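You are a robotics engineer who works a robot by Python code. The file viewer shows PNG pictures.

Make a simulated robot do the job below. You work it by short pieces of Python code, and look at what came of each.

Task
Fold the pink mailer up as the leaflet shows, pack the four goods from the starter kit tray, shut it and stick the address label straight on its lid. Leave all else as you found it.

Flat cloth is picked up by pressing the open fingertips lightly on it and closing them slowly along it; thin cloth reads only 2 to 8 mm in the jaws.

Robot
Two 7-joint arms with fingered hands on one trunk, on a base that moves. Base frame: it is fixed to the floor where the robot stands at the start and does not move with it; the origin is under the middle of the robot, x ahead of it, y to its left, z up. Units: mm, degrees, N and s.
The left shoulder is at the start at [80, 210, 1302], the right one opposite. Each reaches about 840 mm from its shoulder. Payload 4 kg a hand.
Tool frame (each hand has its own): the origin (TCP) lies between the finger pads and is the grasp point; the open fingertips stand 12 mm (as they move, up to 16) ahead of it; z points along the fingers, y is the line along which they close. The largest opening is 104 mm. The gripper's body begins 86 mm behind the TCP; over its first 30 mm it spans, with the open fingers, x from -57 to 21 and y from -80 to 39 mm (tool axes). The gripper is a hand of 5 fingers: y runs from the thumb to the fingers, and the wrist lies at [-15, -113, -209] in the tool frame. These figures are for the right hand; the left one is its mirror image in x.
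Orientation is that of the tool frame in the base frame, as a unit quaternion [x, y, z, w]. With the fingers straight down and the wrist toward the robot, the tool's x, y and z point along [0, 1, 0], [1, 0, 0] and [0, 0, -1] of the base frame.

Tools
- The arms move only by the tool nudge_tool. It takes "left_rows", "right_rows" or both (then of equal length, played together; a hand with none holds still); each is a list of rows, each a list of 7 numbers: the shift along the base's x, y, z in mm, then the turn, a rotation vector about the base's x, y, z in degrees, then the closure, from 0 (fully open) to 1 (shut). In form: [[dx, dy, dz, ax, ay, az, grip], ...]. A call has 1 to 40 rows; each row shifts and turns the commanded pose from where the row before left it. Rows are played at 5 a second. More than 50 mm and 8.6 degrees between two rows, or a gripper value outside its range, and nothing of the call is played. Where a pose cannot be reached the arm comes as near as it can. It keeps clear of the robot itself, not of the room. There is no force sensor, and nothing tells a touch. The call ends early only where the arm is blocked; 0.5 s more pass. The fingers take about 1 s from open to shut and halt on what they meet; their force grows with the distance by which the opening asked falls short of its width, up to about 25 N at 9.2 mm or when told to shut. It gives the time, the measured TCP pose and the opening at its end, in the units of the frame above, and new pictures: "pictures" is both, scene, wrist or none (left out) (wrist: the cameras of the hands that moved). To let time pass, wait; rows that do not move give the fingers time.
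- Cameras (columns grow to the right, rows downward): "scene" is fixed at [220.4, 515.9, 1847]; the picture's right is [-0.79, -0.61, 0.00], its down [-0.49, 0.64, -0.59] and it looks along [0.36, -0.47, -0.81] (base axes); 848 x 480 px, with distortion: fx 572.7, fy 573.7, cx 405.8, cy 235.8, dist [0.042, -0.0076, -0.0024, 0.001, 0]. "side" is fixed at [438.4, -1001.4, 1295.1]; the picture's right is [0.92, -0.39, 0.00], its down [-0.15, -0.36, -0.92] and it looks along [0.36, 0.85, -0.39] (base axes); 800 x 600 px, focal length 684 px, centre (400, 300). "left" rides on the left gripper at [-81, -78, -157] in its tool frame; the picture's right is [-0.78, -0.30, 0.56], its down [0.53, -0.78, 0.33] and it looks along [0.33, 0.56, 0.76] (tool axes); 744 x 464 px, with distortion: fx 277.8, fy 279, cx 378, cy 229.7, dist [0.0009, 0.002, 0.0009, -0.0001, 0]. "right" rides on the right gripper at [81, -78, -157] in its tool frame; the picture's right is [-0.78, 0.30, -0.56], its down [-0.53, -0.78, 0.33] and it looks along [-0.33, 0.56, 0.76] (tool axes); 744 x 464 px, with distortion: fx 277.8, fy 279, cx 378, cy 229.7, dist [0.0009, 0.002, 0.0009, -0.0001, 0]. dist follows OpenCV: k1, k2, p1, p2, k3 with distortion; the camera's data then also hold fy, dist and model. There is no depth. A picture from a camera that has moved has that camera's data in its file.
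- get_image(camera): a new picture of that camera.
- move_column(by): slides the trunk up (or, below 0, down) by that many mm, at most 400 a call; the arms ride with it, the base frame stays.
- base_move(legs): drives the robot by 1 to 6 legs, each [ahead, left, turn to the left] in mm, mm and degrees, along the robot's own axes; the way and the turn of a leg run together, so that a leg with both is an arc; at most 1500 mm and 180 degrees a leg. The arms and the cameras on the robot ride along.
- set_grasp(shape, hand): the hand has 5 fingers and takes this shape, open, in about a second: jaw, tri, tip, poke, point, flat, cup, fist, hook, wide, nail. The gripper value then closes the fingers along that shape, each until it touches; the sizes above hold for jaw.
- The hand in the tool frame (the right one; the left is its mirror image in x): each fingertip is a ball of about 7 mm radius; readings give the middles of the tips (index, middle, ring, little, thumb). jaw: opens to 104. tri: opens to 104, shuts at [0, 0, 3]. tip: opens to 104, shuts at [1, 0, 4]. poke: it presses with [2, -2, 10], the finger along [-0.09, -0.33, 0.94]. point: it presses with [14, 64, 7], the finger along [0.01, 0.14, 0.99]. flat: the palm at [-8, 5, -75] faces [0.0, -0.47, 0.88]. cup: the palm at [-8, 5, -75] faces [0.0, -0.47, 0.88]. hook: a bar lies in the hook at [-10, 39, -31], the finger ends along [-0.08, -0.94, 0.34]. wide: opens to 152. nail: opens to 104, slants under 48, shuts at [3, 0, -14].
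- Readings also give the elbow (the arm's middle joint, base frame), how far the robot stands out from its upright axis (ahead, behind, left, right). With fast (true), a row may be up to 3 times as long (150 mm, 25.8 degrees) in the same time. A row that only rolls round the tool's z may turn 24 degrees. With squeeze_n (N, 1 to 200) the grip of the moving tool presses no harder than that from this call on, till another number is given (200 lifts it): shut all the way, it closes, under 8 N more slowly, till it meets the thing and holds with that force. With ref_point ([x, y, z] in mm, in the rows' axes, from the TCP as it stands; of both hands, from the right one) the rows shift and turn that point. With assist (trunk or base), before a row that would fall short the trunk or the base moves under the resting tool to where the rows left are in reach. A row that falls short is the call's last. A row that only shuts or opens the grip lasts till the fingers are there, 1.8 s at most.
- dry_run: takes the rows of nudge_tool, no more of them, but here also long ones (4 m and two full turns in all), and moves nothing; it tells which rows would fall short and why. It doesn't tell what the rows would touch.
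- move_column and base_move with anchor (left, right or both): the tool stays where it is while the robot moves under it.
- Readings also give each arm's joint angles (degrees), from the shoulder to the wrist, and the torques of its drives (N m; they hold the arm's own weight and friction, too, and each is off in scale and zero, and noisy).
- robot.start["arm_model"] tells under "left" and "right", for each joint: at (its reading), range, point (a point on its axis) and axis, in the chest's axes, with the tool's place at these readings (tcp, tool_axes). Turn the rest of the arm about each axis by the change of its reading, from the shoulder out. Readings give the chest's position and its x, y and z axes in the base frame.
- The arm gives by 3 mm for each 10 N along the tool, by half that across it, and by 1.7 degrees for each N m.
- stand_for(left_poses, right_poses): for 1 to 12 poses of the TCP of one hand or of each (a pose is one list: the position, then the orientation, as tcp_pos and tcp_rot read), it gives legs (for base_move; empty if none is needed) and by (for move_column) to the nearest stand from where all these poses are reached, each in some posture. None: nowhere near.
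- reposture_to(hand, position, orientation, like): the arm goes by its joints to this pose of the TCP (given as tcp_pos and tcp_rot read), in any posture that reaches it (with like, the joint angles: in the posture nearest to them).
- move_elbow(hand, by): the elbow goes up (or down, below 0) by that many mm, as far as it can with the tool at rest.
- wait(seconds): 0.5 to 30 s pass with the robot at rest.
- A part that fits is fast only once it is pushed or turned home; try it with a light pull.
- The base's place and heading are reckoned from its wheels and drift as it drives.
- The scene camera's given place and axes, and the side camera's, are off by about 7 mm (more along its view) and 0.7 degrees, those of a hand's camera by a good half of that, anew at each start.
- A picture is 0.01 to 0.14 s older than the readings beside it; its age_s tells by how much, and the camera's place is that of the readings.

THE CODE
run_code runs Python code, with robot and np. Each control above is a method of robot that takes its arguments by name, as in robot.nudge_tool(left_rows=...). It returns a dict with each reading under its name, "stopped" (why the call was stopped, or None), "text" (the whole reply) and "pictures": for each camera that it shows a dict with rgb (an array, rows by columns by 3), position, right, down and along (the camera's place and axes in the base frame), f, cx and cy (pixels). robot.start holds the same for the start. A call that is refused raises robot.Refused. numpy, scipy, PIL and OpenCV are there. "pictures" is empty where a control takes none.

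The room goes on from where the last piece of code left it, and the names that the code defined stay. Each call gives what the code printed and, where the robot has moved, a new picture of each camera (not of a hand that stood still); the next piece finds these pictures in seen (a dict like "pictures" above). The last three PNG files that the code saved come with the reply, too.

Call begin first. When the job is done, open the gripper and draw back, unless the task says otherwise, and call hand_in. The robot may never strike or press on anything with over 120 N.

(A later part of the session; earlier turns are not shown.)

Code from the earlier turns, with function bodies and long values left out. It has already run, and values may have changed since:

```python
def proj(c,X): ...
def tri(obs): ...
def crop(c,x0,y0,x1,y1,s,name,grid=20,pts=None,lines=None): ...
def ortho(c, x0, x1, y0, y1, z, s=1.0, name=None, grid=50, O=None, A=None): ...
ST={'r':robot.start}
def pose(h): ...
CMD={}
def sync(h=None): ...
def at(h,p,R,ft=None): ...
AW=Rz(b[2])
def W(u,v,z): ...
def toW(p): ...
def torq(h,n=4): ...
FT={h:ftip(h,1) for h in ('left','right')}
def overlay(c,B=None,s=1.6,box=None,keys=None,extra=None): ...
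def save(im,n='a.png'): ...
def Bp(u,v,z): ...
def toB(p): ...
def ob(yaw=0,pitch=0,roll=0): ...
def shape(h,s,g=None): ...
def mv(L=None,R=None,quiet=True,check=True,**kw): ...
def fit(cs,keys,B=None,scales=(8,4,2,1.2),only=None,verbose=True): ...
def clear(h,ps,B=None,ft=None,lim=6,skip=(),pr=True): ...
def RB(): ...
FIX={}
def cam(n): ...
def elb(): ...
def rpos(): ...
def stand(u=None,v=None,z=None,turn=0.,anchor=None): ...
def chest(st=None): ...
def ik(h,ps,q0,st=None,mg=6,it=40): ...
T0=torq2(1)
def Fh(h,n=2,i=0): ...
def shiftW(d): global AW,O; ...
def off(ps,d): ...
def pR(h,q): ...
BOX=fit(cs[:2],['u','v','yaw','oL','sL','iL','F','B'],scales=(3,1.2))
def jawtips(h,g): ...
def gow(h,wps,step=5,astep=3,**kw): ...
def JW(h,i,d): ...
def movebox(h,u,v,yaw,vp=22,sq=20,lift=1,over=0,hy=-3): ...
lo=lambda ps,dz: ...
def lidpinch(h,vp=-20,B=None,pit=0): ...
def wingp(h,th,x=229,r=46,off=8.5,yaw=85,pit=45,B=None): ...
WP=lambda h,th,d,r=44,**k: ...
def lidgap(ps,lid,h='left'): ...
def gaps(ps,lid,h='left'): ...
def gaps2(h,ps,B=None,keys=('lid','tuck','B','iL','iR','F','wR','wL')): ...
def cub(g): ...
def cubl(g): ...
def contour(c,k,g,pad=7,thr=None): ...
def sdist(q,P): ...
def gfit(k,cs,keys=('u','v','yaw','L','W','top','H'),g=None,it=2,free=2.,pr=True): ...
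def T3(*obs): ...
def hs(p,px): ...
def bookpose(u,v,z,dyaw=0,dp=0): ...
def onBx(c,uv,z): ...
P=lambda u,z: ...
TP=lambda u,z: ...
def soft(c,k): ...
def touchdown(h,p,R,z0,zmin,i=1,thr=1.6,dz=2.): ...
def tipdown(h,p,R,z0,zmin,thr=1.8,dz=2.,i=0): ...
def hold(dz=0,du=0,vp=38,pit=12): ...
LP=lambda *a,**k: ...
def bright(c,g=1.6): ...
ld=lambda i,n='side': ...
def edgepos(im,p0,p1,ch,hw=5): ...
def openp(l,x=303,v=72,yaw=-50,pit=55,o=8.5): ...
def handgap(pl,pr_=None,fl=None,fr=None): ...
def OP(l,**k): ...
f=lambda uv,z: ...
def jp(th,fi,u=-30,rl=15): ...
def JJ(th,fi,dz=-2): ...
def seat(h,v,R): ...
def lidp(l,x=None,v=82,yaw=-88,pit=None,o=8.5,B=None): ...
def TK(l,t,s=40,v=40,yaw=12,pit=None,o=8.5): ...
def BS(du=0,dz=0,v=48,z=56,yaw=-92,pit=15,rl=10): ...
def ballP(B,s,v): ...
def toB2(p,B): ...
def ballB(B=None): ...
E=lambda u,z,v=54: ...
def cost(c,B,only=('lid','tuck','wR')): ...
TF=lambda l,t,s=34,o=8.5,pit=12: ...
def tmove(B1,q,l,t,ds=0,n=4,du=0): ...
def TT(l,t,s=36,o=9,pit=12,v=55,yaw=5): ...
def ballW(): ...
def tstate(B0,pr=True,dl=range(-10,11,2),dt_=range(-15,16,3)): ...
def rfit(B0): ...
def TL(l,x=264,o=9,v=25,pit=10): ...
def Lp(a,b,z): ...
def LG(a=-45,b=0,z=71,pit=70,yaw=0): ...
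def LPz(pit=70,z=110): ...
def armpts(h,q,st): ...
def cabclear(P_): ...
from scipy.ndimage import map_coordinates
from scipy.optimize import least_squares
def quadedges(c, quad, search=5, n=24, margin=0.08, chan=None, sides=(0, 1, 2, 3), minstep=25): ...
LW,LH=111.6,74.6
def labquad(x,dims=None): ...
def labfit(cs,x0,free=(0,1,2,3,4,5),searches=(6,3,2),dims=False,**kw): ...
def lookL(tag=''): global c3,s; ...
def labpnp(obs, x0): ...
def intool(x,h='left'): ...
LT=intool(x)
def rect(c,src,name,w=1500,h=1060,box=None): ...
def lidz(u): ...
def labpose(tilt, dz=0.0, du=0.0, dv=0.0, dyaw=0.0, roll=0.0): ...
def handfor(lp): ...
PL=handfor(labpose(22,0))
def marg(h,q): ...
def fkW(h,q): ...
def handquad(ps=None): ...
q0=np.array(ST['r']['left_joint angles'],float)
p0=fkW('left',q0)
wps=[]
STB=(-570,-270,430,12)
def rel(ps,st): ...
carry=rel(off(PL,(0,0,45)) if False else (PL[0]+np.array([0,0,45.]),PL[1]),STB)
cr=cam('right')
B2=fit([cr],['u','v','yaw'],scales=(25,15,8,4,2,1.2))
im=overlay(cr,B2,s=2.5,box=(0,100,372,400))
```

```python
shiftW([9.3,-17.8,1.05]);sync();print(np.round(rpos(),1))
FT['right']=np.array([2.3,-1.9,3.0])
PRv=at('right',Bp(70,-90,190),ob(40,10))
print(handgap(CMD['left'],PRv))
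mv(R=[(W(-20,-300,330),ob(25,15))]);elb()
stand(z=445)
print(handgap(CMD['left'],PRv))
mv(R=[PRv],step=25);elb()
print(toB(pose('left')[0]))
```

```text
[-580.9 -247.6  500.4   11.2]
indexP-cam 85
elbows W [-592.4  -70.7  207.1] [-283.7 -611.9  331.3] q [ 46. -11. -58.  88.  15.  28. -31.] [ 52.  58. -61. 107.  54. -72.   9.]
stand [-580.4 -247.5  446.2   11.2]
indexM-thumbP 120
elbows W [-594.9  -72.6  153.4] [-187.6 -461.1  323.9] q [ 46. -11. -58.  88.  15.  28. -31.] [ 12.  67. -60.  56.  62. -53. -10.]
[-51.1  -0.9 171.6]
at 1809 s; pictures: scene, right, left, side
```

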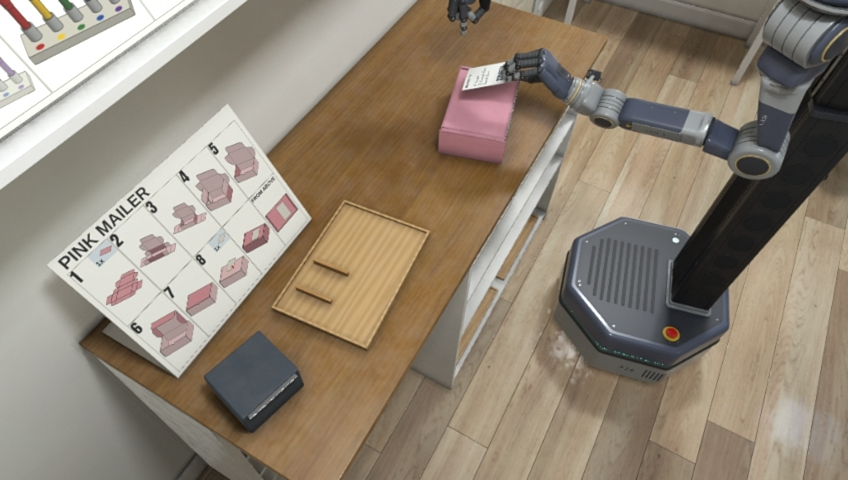

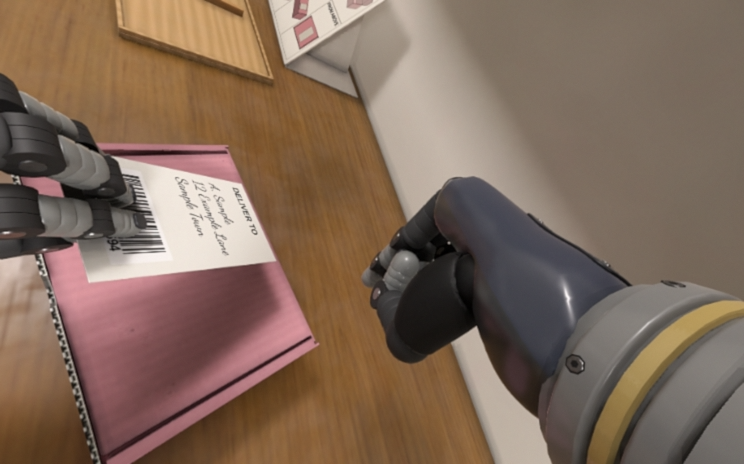

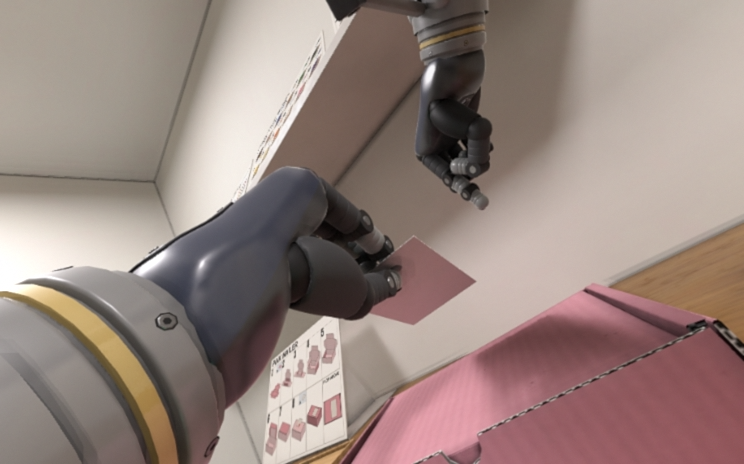

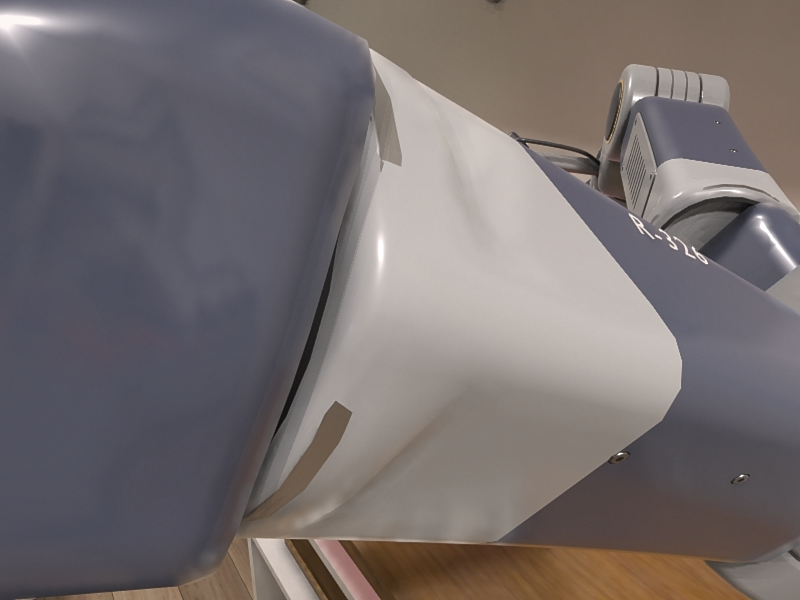

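```python
cr=cam('right');cl=cam('left')
def labx(ps=None):
    ps=ps or pose('left');R=AW.T@ps[1]@LT[1];c=toW(ps[0]+ps[1]@LT[0])
    return np.r_[c,np.degrees([np.arctan2(R[1,0],R[0,0]),-np.arcsin(R[2,0]),np.arctan2(R[2,1],R[2,2])])]
x0=labx();print(x0.round(1))
xr=labfit([cr],x0,searches=(12,8,4,2),minstep=20)
B2=fit([cr],['u','v','yaw','z'],scales=(8,4,2,1.2))
save(overlay(cr,B2,s=2.6,box=(0,120,372,464),keys=['lid','F','B','oR','oL','sL','sR']),'a.png')
crop(cr,60,130,300,300,5,'b.png',pts=labquad(xr))
crop(cl,350,210,510,350,6,'c.png',pts=labquad(xr));
```

```text
[ -8.3 -39.4 156.8  13.4  22.4  -0.6]
label [-13.7 -31.1 142.1  13.5  25.6  -0.3 111.6  74.6] n [74] med res 0.11
{'u': -11.0, 'v': -33.2, 'yaw': 14.1, 'z': 0.1} med 0.65 [289]
at 1809 s; pictures: a.png, b.png, c.png
```

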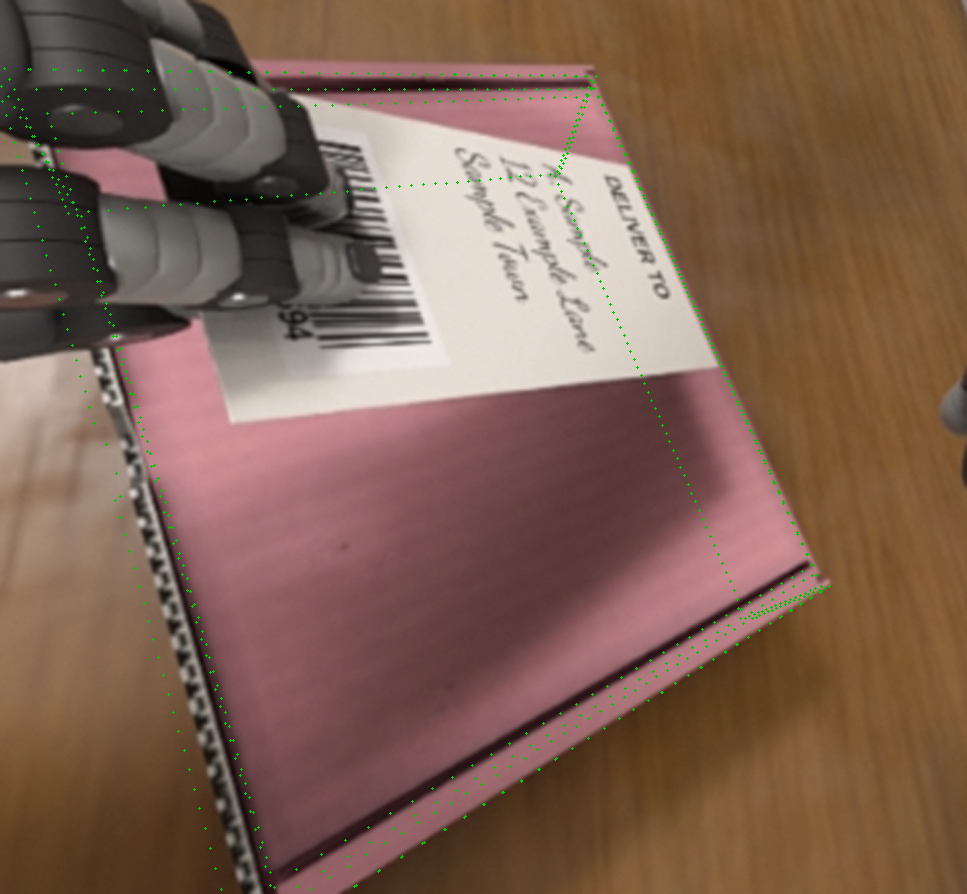

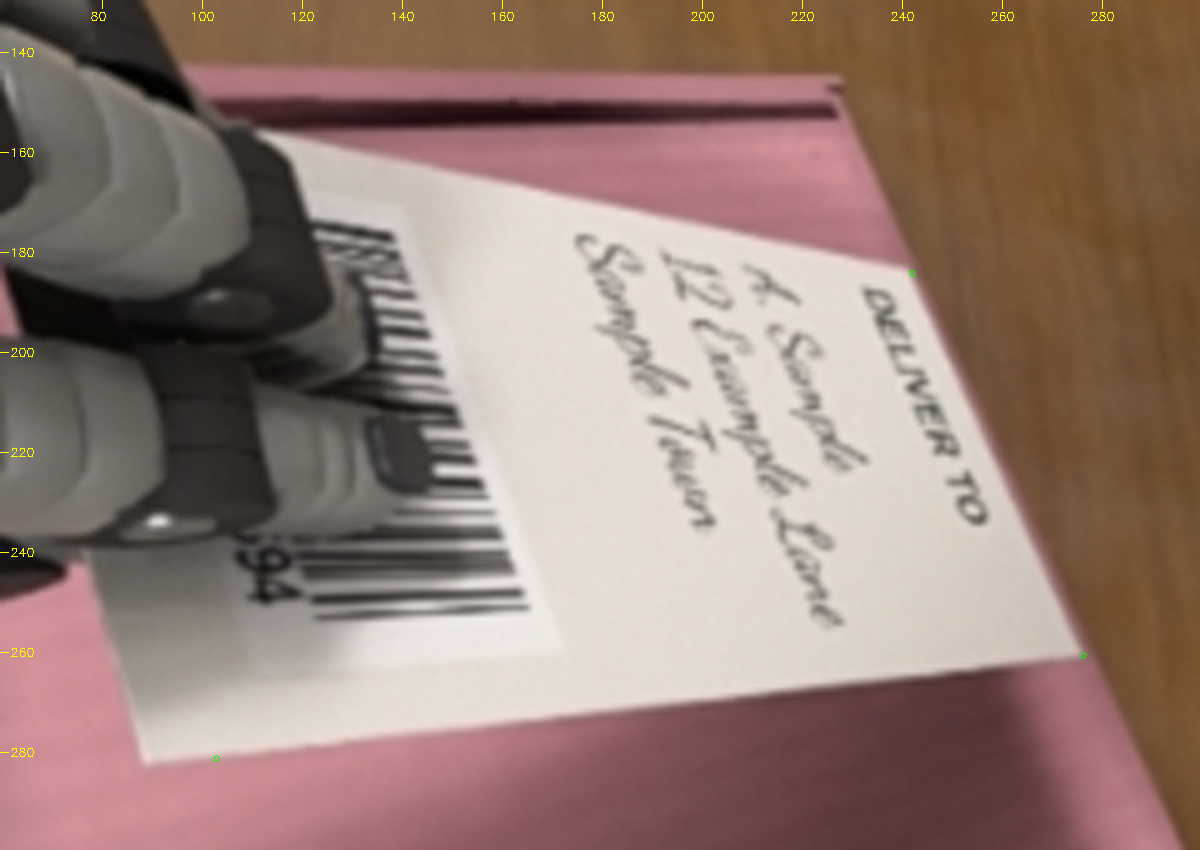

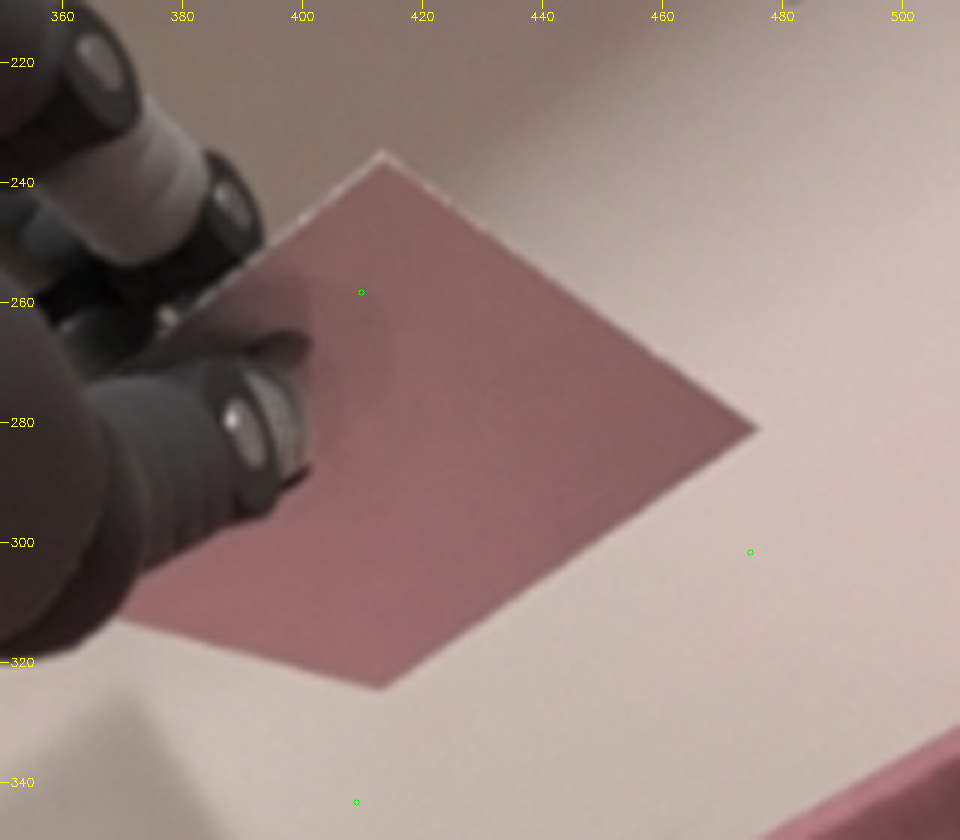

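```python
xl=labpnp([(cl,2,(413.5,236.3)),(cl,1,(476.3,281)),(cl,0,(413.1,324.8))],x0)
xr=labpnp([(cr,0,(242,184)),(cr,1,(276,260.6)),(cr,2,(88,282.4))],x0)
xr=labfit([cr],xr,searches=(3,2),minstep=15)
shiftW([B2['u']-BOX['u'],B2['v']-BOX['v'],B2['yaw']-BOX['yaw']]);sync()
xr=labfit([cr],xr+np.array([2,-3.4,0,.2,0,0]),searches=(4,3,2),minstep=15)
print('old',LT[0]);LT=intool(xr);print('new',LT[0],labx().round(1))
PL=handfor(labpose(22,15));print(toB(PL[0]).round(1));clear('left',PL,lim=30)
print(handgap(PL,CMD['right']))
mv(L=PL,step=8,astep=2);elb()
```

```text
pnp [ -7.1 -40.  152.9  12.2  23.6  -1.8] res [-0. -0.  0.  0.  0.  0.]
pnp [-16.3 -31.4 142.2  12.1  22.6  -1.8] res [ 0. -0.  0.  0.  0.  0.]
label [-16.4 -32.7 145.2  12.7  24.   -1.6 111.6  74.6] n [69] med res 0.06
Traceback (most recent call last):
  File "code297", line 5, in <module>
    xr=labfit([cr],xr+np.array([2,-3.4,0,.2,0,0]),searches=(4,3,2),minstep=15)
                   ~~^~~~~~~~~~~~~~~~~~~~~~~~~~~~
ValueError: operands could not be broadcast together with shapes (8,) (6,)
at 1809 s; pictures: none, as the robot has not moved
```

```python
obs=[(cl,2,(413.5,236.3)),(cl,1,(476.3,281)),(cl,0,(413.1,324.8)),(cr,0,(242,184)),(cr,1,(276,260.6)),(cr,2,(88,282.4))]
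def f(x):
    Q=labquad(x[:6],x[6:]);return np.concatenate([proj(c,Q[k][None])[0]-np.array(uv) for c,k,uv in obs])
o=least_squares(f,np.r_[labx(),LW,LH]);print(o.x.round(1),o.fun.round(1))
for k in range(3):
    X,res=tri([(c,uv) for c,kk,uv in obs if kk==k]);print(k,np.round(toW(X) if abs(X[2])>500 else X,1),res)
```

```text
[-14.8 -44.  154.   12.1  24.4  -1.4 106.8  71. ] [-8.8  2.4 -5.4  2.4 -4.5  1.2  2.   3.4  1.9  4.6  2.6  5.3]
0 [ 25.2   0.  131.2] [3.9, 4.9]
1 [ 40.7 -69.  132.9] [5.2, 5.8]
2 [-53.5 -90.  176.4] [6.4, 10.2]
at 1809 s; pictures: none, as the robot has not moved
```

```python
LW,LH=110.,73.6
xl=labpnp([o_ for o_ in obs if o_[0] is cl],labx())
xr=labfit([cr],labpnp([o_ for o_ in obs if o_[0] is cr],labx()),searches=(3,2),minstep=15)[:6]
xm=np.r_[xr[:2],(xl[2]+xr[2])/2,xr[3:]]
LT=intool(xm);print('new',LT[0],labx().round(1))
PL=handfor(labpose(22,20));print(toB(PL[0]).round(1));clear('left',PL,lim=30)
print(handgap(PL,CMD['right']))
mv(L=PL,step=8,astep=2);elb()
def labB(x):
    Q=toB(labquad(x));return Q
def meas(x0=None,s=(5,3,2)):
    global cr,cl,xr
    cr=cam('right');cl=cam('left')
    xr=labfit([cr],labx() if x0 is None else x0,searches=s,minstep=15)[:6]
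    print(labB(xr).round(1),'yaw rel',round(xr[3]-BOX['yaw'],2))
    uv=proj(cr,labquad(xr));a,b=(uv.min(0)-40).astype(int).clip(0);c,d=(uv.max(0)+40).astype(int)
    crop(cr,a,b,c,min(d,464),4,'a.png',pts=labquad(xr))
    crop(cl,340,210,560,370,5,'b.png')
meas()
```

```text
pnp [ -7.6 -45.  152.7  12.3  23.7  -1.8] res [ 0. -0. -0. -0.  0.  0.]
pnp [-14.7 -36.3 144.6  12.2  22.5  -1.8] res [-0.  0. -0.  0. -0. -0.]
label [-14.7 -37.5 147.6  12.8  24.   -1.6 110.   73.6] n [69] med res 0.06
new [ 5.5 -6.3 48.7] [-14.7 -37.5 150.2  12.8  24.   -1.6]
[-41.3 -26.1 133.7]
left clear
indexM-thumbM 117
elbows W [-562.4  -25.   147.4] [-183.5 -460.7  321.3] q [ 56.   0. -82.  75.  36.  43. -44.] [ 12.  67. -61.  56.  62. -53. -10.]
label [ -0.9 -53.5 112.2  14.   21.9  -0.1 110.   73.6] n [74] med res 0.04
[[ 54.9  18.2  91.7]
 [ 54.5 -55.4  91.8]
 [-47.6 -54.8 132.7]
 [-47.2  18.8 132.6]] yaw rel -0.33
at 1810 s; pictures: scene, left, side, a.png, b.png
```

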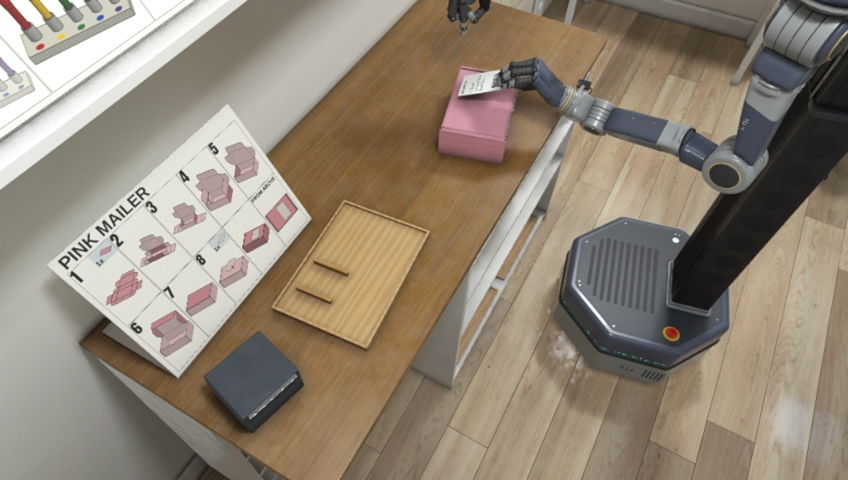

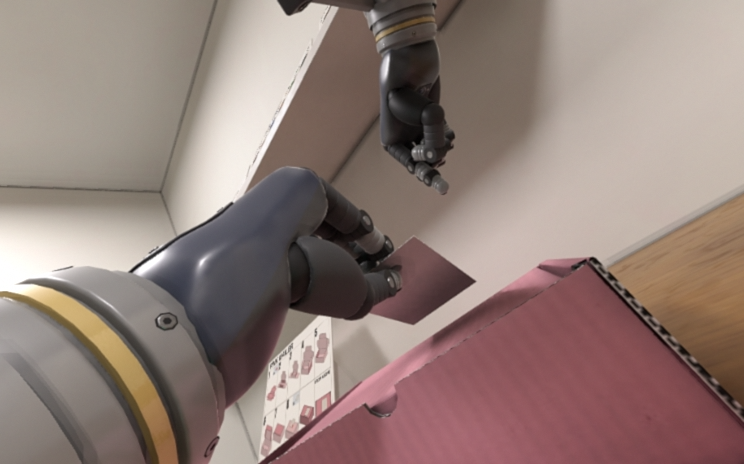

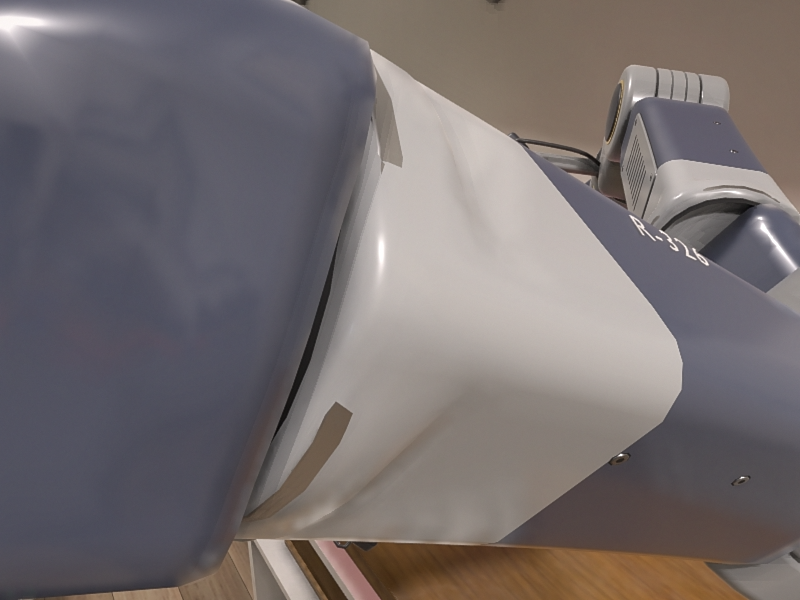

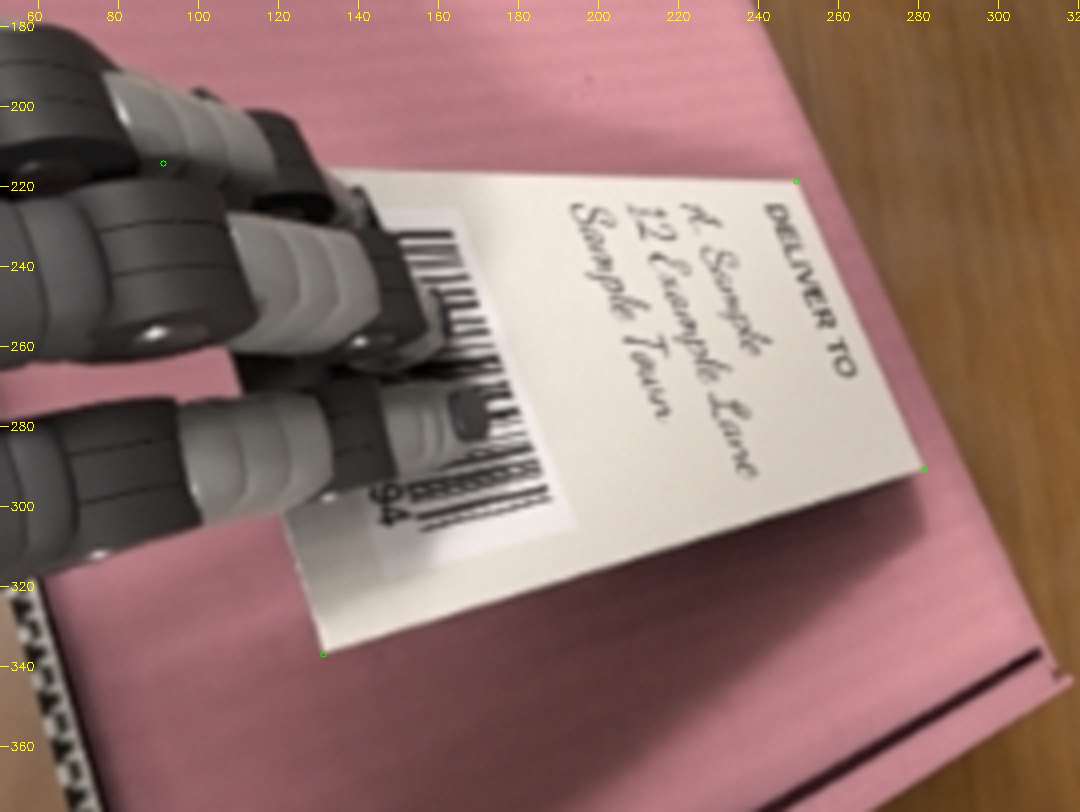

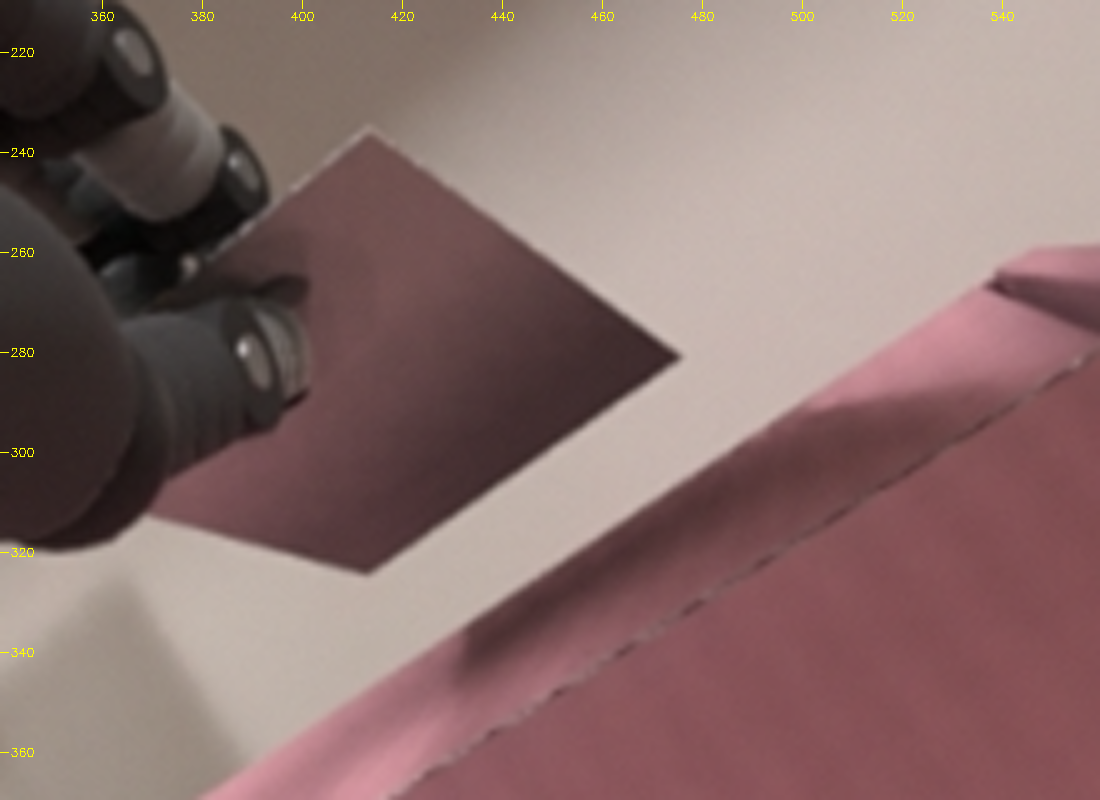

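```python
PL=handfor(labpose(19,5,dv=-.8));print(toB(PL[0]).round(1));clear('left',PL,lim=30)
mv(L=PL,step=4,astep=1.5)
meas()
def edgeline(c,A,B,z,chan,search=4,sign=1,n=40,minstep=10):
    # edge between box-frame points A,B at height z; returns box-frame line fit
    g=c['rgb'].astype(float);g=g@np.array(chan,float)
    A=np.array(A,float);B=np.array(B,float);d=(B-A)/np.linalg.norm(B-A);nn=np.array([-d[1],d[0]])
    s=np.arange(-search,search+.01,.15);out=[]
    for t in np.linspace(0,1,n):
        p=A+(B-A)*t;v=0
        for j in (-.8,0,.8):
            X=np.array([Bp(*(p+k*nn+j*d),z(p+k*nn) if callable(z) else z) for k in s]);xy=proj(c,X)
            v=v+map_coordinates(g,[xy[:,1],xy[:,0]],order=1,mode='nearest')/3
        dv=sign*(v[:-10]-v[10:]);i=dv.argmax()
        if dv[i]<minstep or i in(0,len(dv)-1): continue
        lo,hi=max(0,i-6),min(len(dv),i+7);w=np.maximum(dv[lo:hi]-.6*dv[i],0)
        out.append((t*np.linalg.norm(B-A),s[5:-5][lo:hi]@w/w.sum()))
    out=np.array(out)
    if len(out)<6: return None
    k=np.ones(len(out),bool)
    for _ in range(4):
        co=np.polyfit(out[k,0],out[k,1],1);r=out[:,1]-np.polyval(co,out[:,0]);k=abs(r)<max(.15,2.5*np.median(abs(r))*1.5)
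    mid=(A+B)/2+nn*np.polyval(co,np.linalg.norm(B-A)/2)
    return dict(mid=mid.round(1).tolist(),ang=round(float(np.degrees(np.arctan(co[0]))),2),n=int(k.sum()),sd=round(float(r[k].std()),2))
def boxedges(c):
    print('back ',edgeline(c,(73,90),(73,-90),74,(0,0,1)))
    print('right',edgeline(c,(60,-114),(-30,-114),74,(0,0,1),search=6))
    print('left ',edgeline(c,(-20,114),(60,114),74,(0,0,1),search=6))
boxedges(cr)
Q=labB(xr);print('far  ',edgeline(cr,(Q[0,0],Q[0,1]-5),(Q[1,0],Q[1,1]+5),Q[0,2],(0,1,0)))
ortho(cr,-90,100,-135,135,74,s=4,name='c.png',grid=20,O=Bp(0,0,0),A=RB());
```

```text
[-43.3 -26.9 113.6]
left F/thumbM:14 lid/thumbM:19 tuck/thumbM:20
label [ -2.3 -56.7  95.5  14.1  19.3  -0.8 110.   73.6] n [79] med res 0.04
[[ 53.3  15.5  76.8]
 [ 53.4 -58.1  77.8]
 [-50.4 -57.8 114.2]
 [-50.5  15.8 113.2]] yaw rel -0.15
back  {'mid': [72.6, 0.0], 'ang': 0.09, 'n': 40, 'sd': 0.05}
right {'mid': [15.0, -112.6], 'ang': 0.1, 'n': 40, 'sd': 0.03}
left  {'mid': [20.0, 117.5], 'ang': 0.21, 'n': 40, 'sd': 0.11}
far   {'mid': [53.5, -21.3], 'ang': 0.34, 'n': 40, 'sd': 0.03}
at 1813 s; pictures: scene, left, side, a.png, b.png, c.png
```

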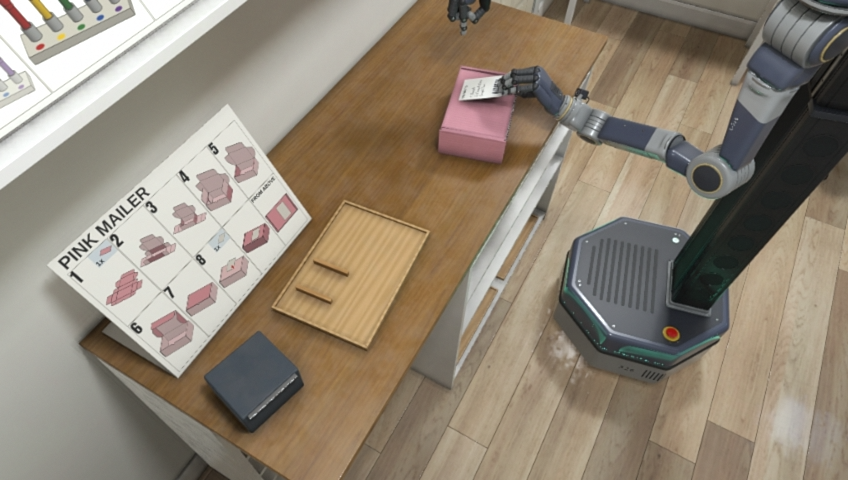

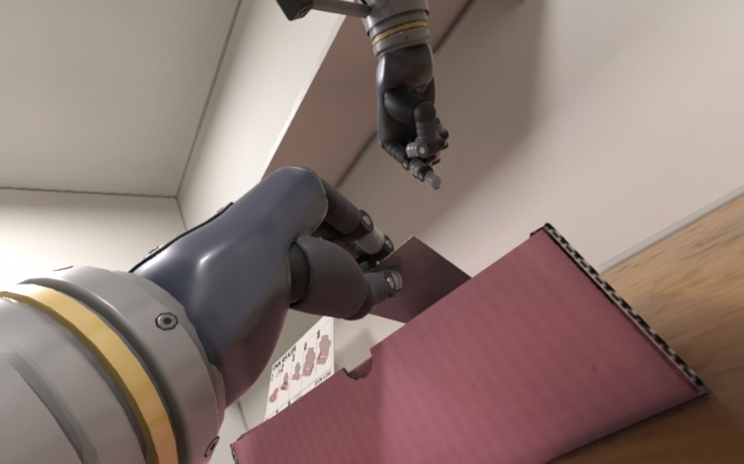

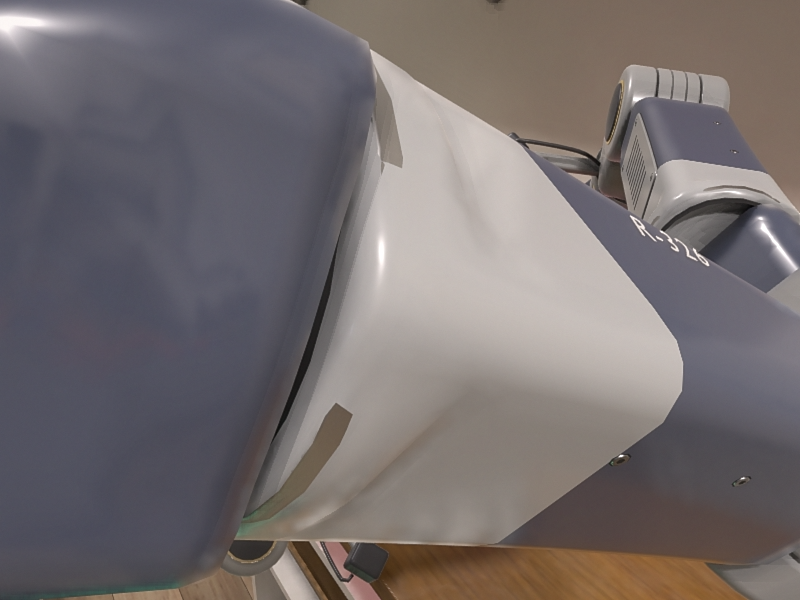

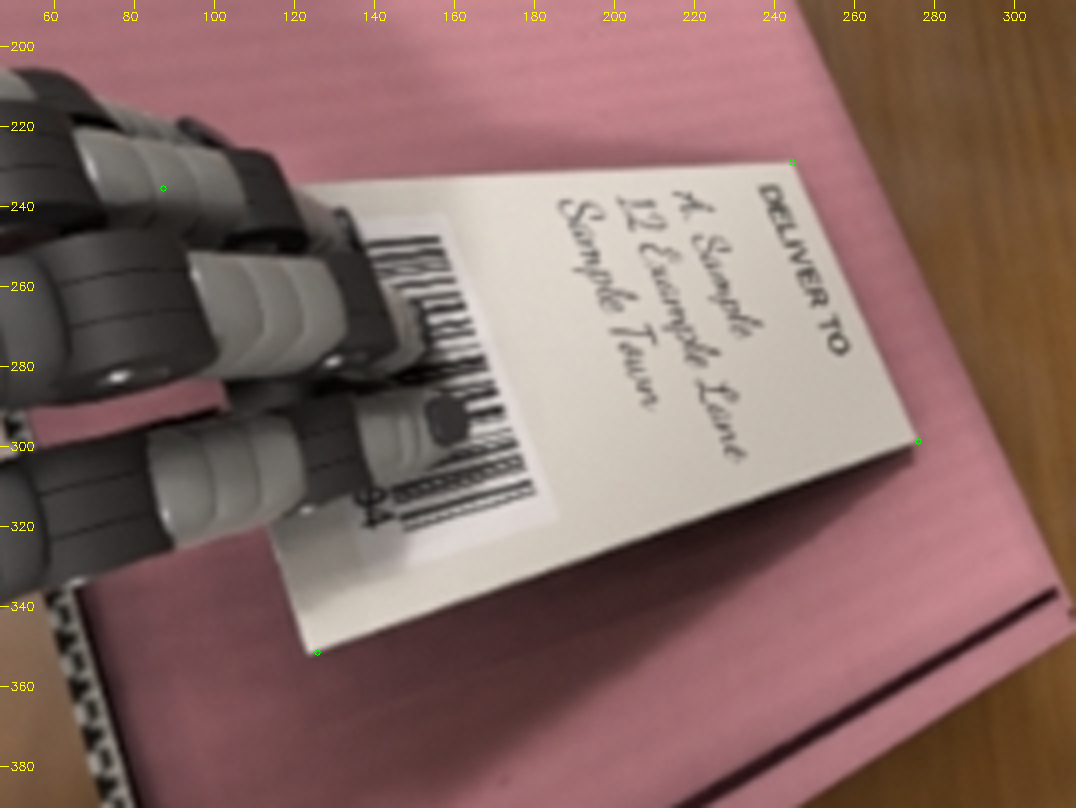

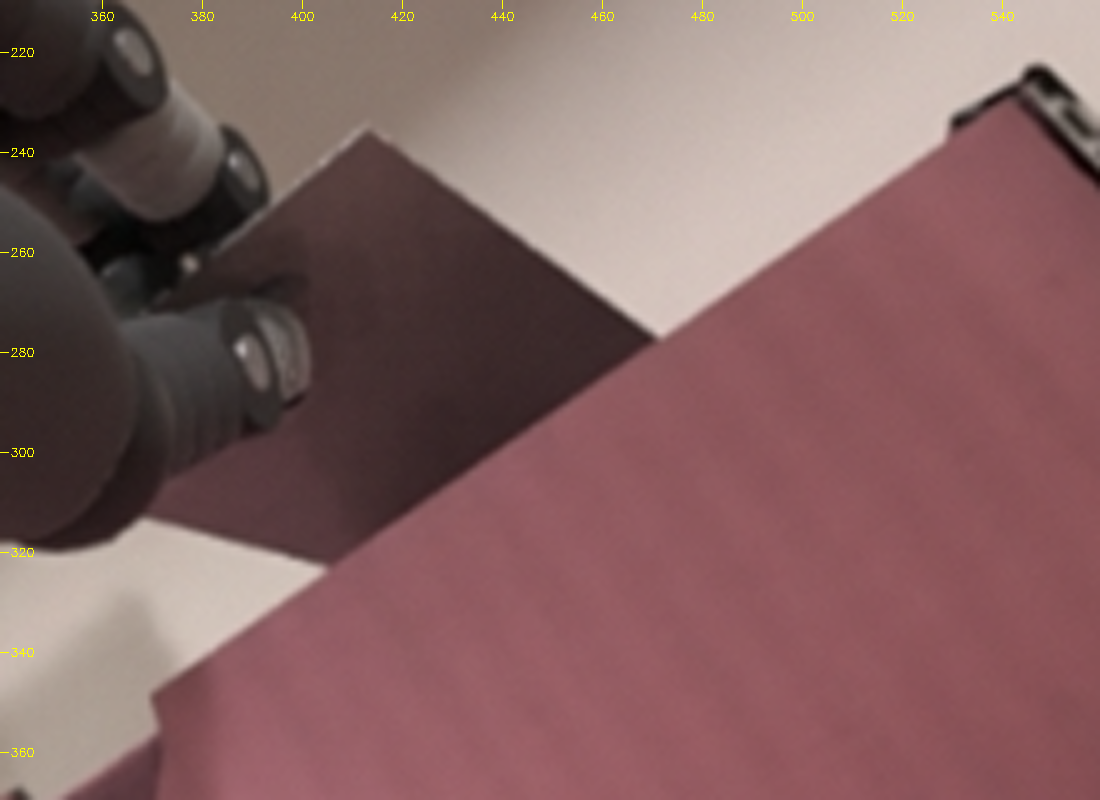

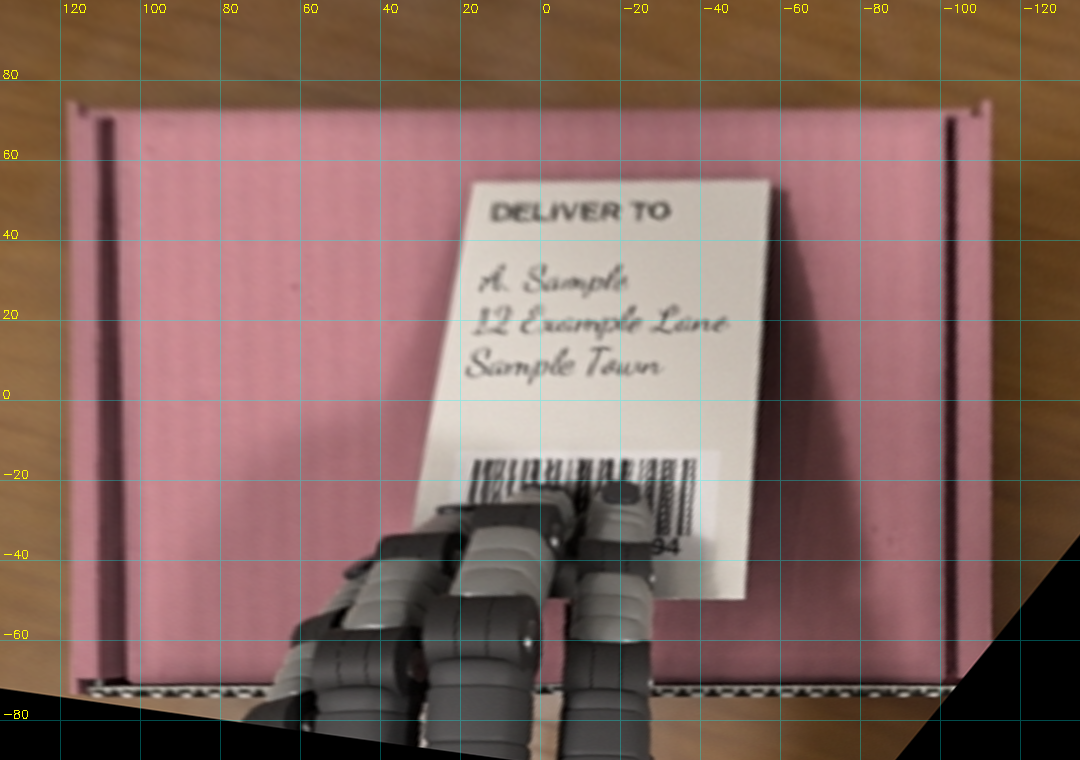

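```python
PL=handfor(labpose(18.5,4,du=1.3,dv=2.7))
mv(L=PL,step=3,astep=1.5)
qR=ST['r']['right_joint angles']
for yw,pt in ((40,10),(40,0),(55,10),(55,0),(70,10),(70,20),(25,0)):
    PR=at('right',Bp(44,-17,88),ob(yw,pt));q,e,el=ik('right',PR,qR)
    print(yw,pt,handgap(PL,PR),'e%.0f'%e,q.round(),toB(PR[0]+PR[1]@np.array([81,-78,-157])).round(),clear('right',PR,lim=20,pr=False))
```

```text
40 10 indexD-thumbP 24 e0 [  2.  59. -65.  49.  53. -39.  -2.] [-85. -23. 232.] lid/indexD:8
40 0 indexD-thumbP 33 e0 [ -5.  65. -64.  39.  58. -48.  -5.] [-65.  -6. 248.] lid/indexD:7
55 10 indexD-thumbP 35 e0 [  0.  61. -59.  40.  75. -44. -37.] [-79. -56. 232.] lid/indexD:8
55 0 indexD-thumbP 40 e0 [ -7.  67. -61.  29.  74. -51. -33.] [-64. -34. 248.] lid/indexD:7
70 10 indexD-thumbP 48 e0 [ -6.  66. -54.  22.  92. -54. -67.] [-65. -87. 232.] lid/indexD:8
70 20 indexD-thumbP 47 e0 [ -2.  61. -51.  27. 100. -51. -76.] [ -73. -109.  212.] lid/indexD:8
25 0 middleD-thumbP 27 e0 [ -5.  65. -68.  43.  44. -50.  21.] [-58.  22. 248.] lid/indexD:7
at 1814 s; pictures: scene, left, side
```

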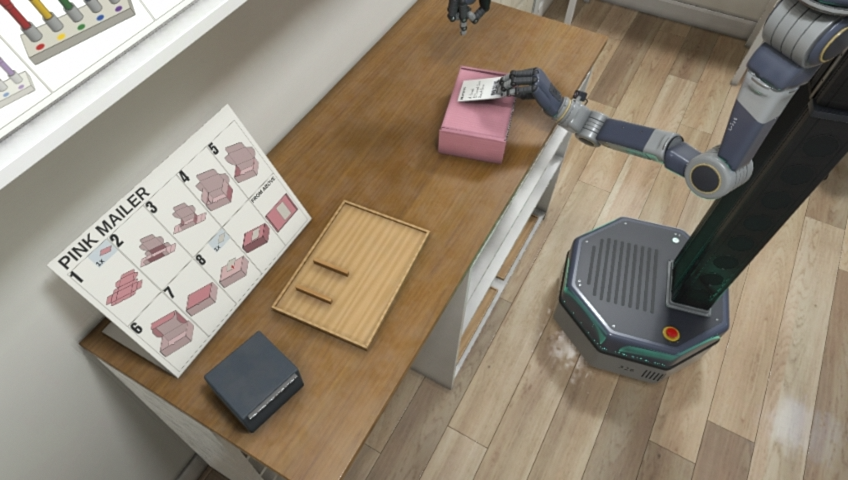

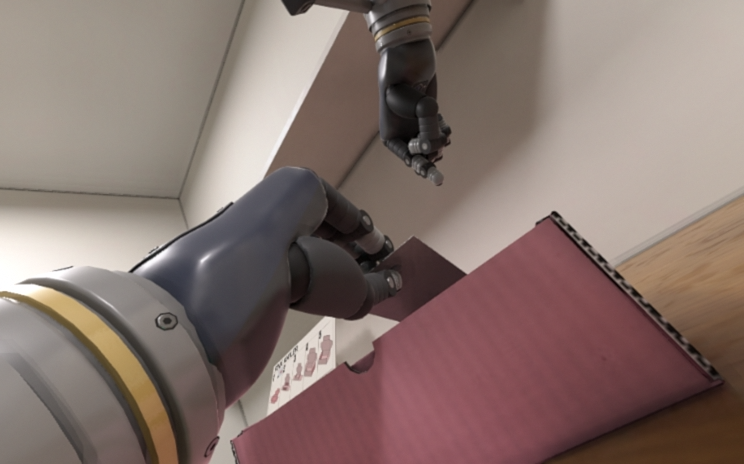

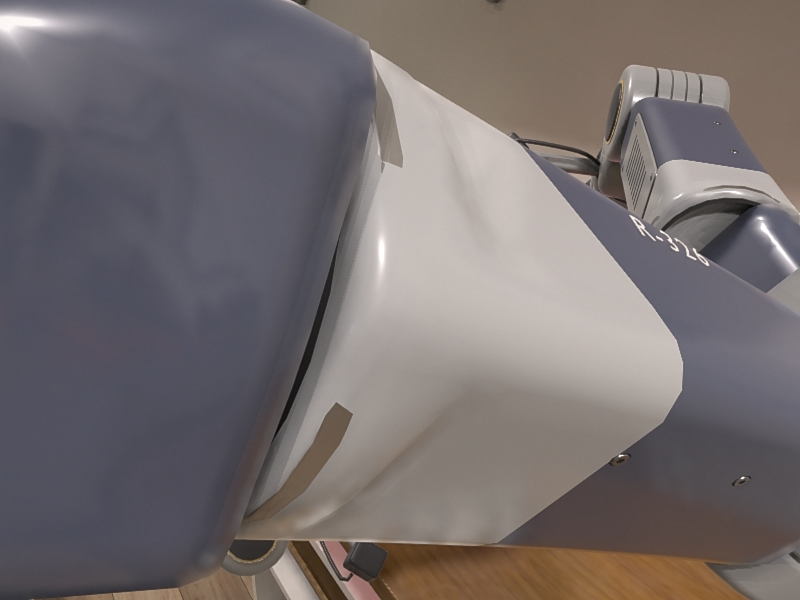

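```python
meas()
Q=labB(xr);print('far  ',edgeline(cr,(Q[0,0],Q[0,1]-5),(Q[1,0],Q[1,1]+5),Q[0,2],(0,1,0)));boxedges(cr)
cl0=cl
T0['left']=torq('left',2)
for dz in (1.5,-1,-3):
    PL=handfor(labpose(18.5,dz,du=1.3,dv=2.7));mv(L=PL,step=2,check=False)
    print('dz',dz,Fh('left'),toB(pose('left')[0]).round(1));meas(xr)
Q=labB(xr);print('far  ',edgeline(cr,(Q[0,0],Q[0,1]-5),(Q[1,0],Q[1,1]+5),74,(0,1,0)));boxedges(cr)
ortho(cr,-90,100,-135,135,74,s=4,name='c.png',grid=20,O=Bp(0,0,0),A=RB());
```

```text
label [ -1.3 -51.5  93.8  14.1  18.5  -0.4 110.   73.6] n [80] med res 0.07
[[ 56.   20.2  76.1]
 [ 55.8 -53.4  76.6]
 [-48.5 -52.9 111.5]
 [-48.3  20.7 111. ]] yaw rel -0.24
far   {'mid': [56.0, -16.6], 'ang': 0.65, 'n': 40, 'sd': 0.03}
back  {'mid': [72.6, 0.0], 'ang': 0.08, 'n': 40, 'sd': 0.06}
right {'mid': [15.0, -112.6], 'ang': 0.08, 'n': 40, 'sd': 0.03}
left  {'mid': [20.0, 117.6], 'ang': 0.21, 'n': 40, 'sd': 0.1}
dz 1.5 [0.7 0.2 0.1] [-41.  -24.6 108. ]
label [ -0.8 -52.8  90.9  14.1  18.4  -0.1 110.   73.6] n [82] med res 0.10
[[ 56.2  18.9  73.5]
 [ 55.9 -54.7  73.6]
 [-48.4 -54.3 108.3]
 [-48.2  19.3 108.2]] yaw rel -0.24
dz -1 [ 0.2  0.  -0.1] [-41.5 -24.8 106.6]
label [ -1.3 -52.2  89.2  14.   16.9   0.2 110.   73.6] n [82] med res 0.11
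[[ 56.5  19.6  73.4]
 [ 56.  -54.   73.1]
 [-49.3 -53.5 105. ]
 [-48.8  20.1 105.3]] yaw rel -0.32
dz -3 [ 0.8  0.1 -0.1] [-39.2 -24.3 103.2]
label [ -1.7 -52.4  89.5  14.1  15.7  -0.6 110.   73.6] n [77] med res 0.05
[[ 56.1  19.5  74.2]
 [ 56.  -54.1  74.9]
 [-49.8 -53.7 104.7]
 [-49.8  19.9 104. ]] yaw rel -0.22
far   {'mid': [56.3, -17.3], 'ang': 0.3, 'n': 40, 'sd': 0.03}
back  {'mid': [72.5, 0.0], 'ang': 0.07, 'n': 40, 'sd': 0.06}
right {'mid': [15.0, -112.7], 'ang': 0.07, 'n': 40, 'sd': 0.03}
left  {'mid': [20.0, 117.4], 'ang': 0.18, 'n': 40, 'sd': 0.09}
at 1819 s; pictures: scene, left, side, a.png, b.png, c.png
```

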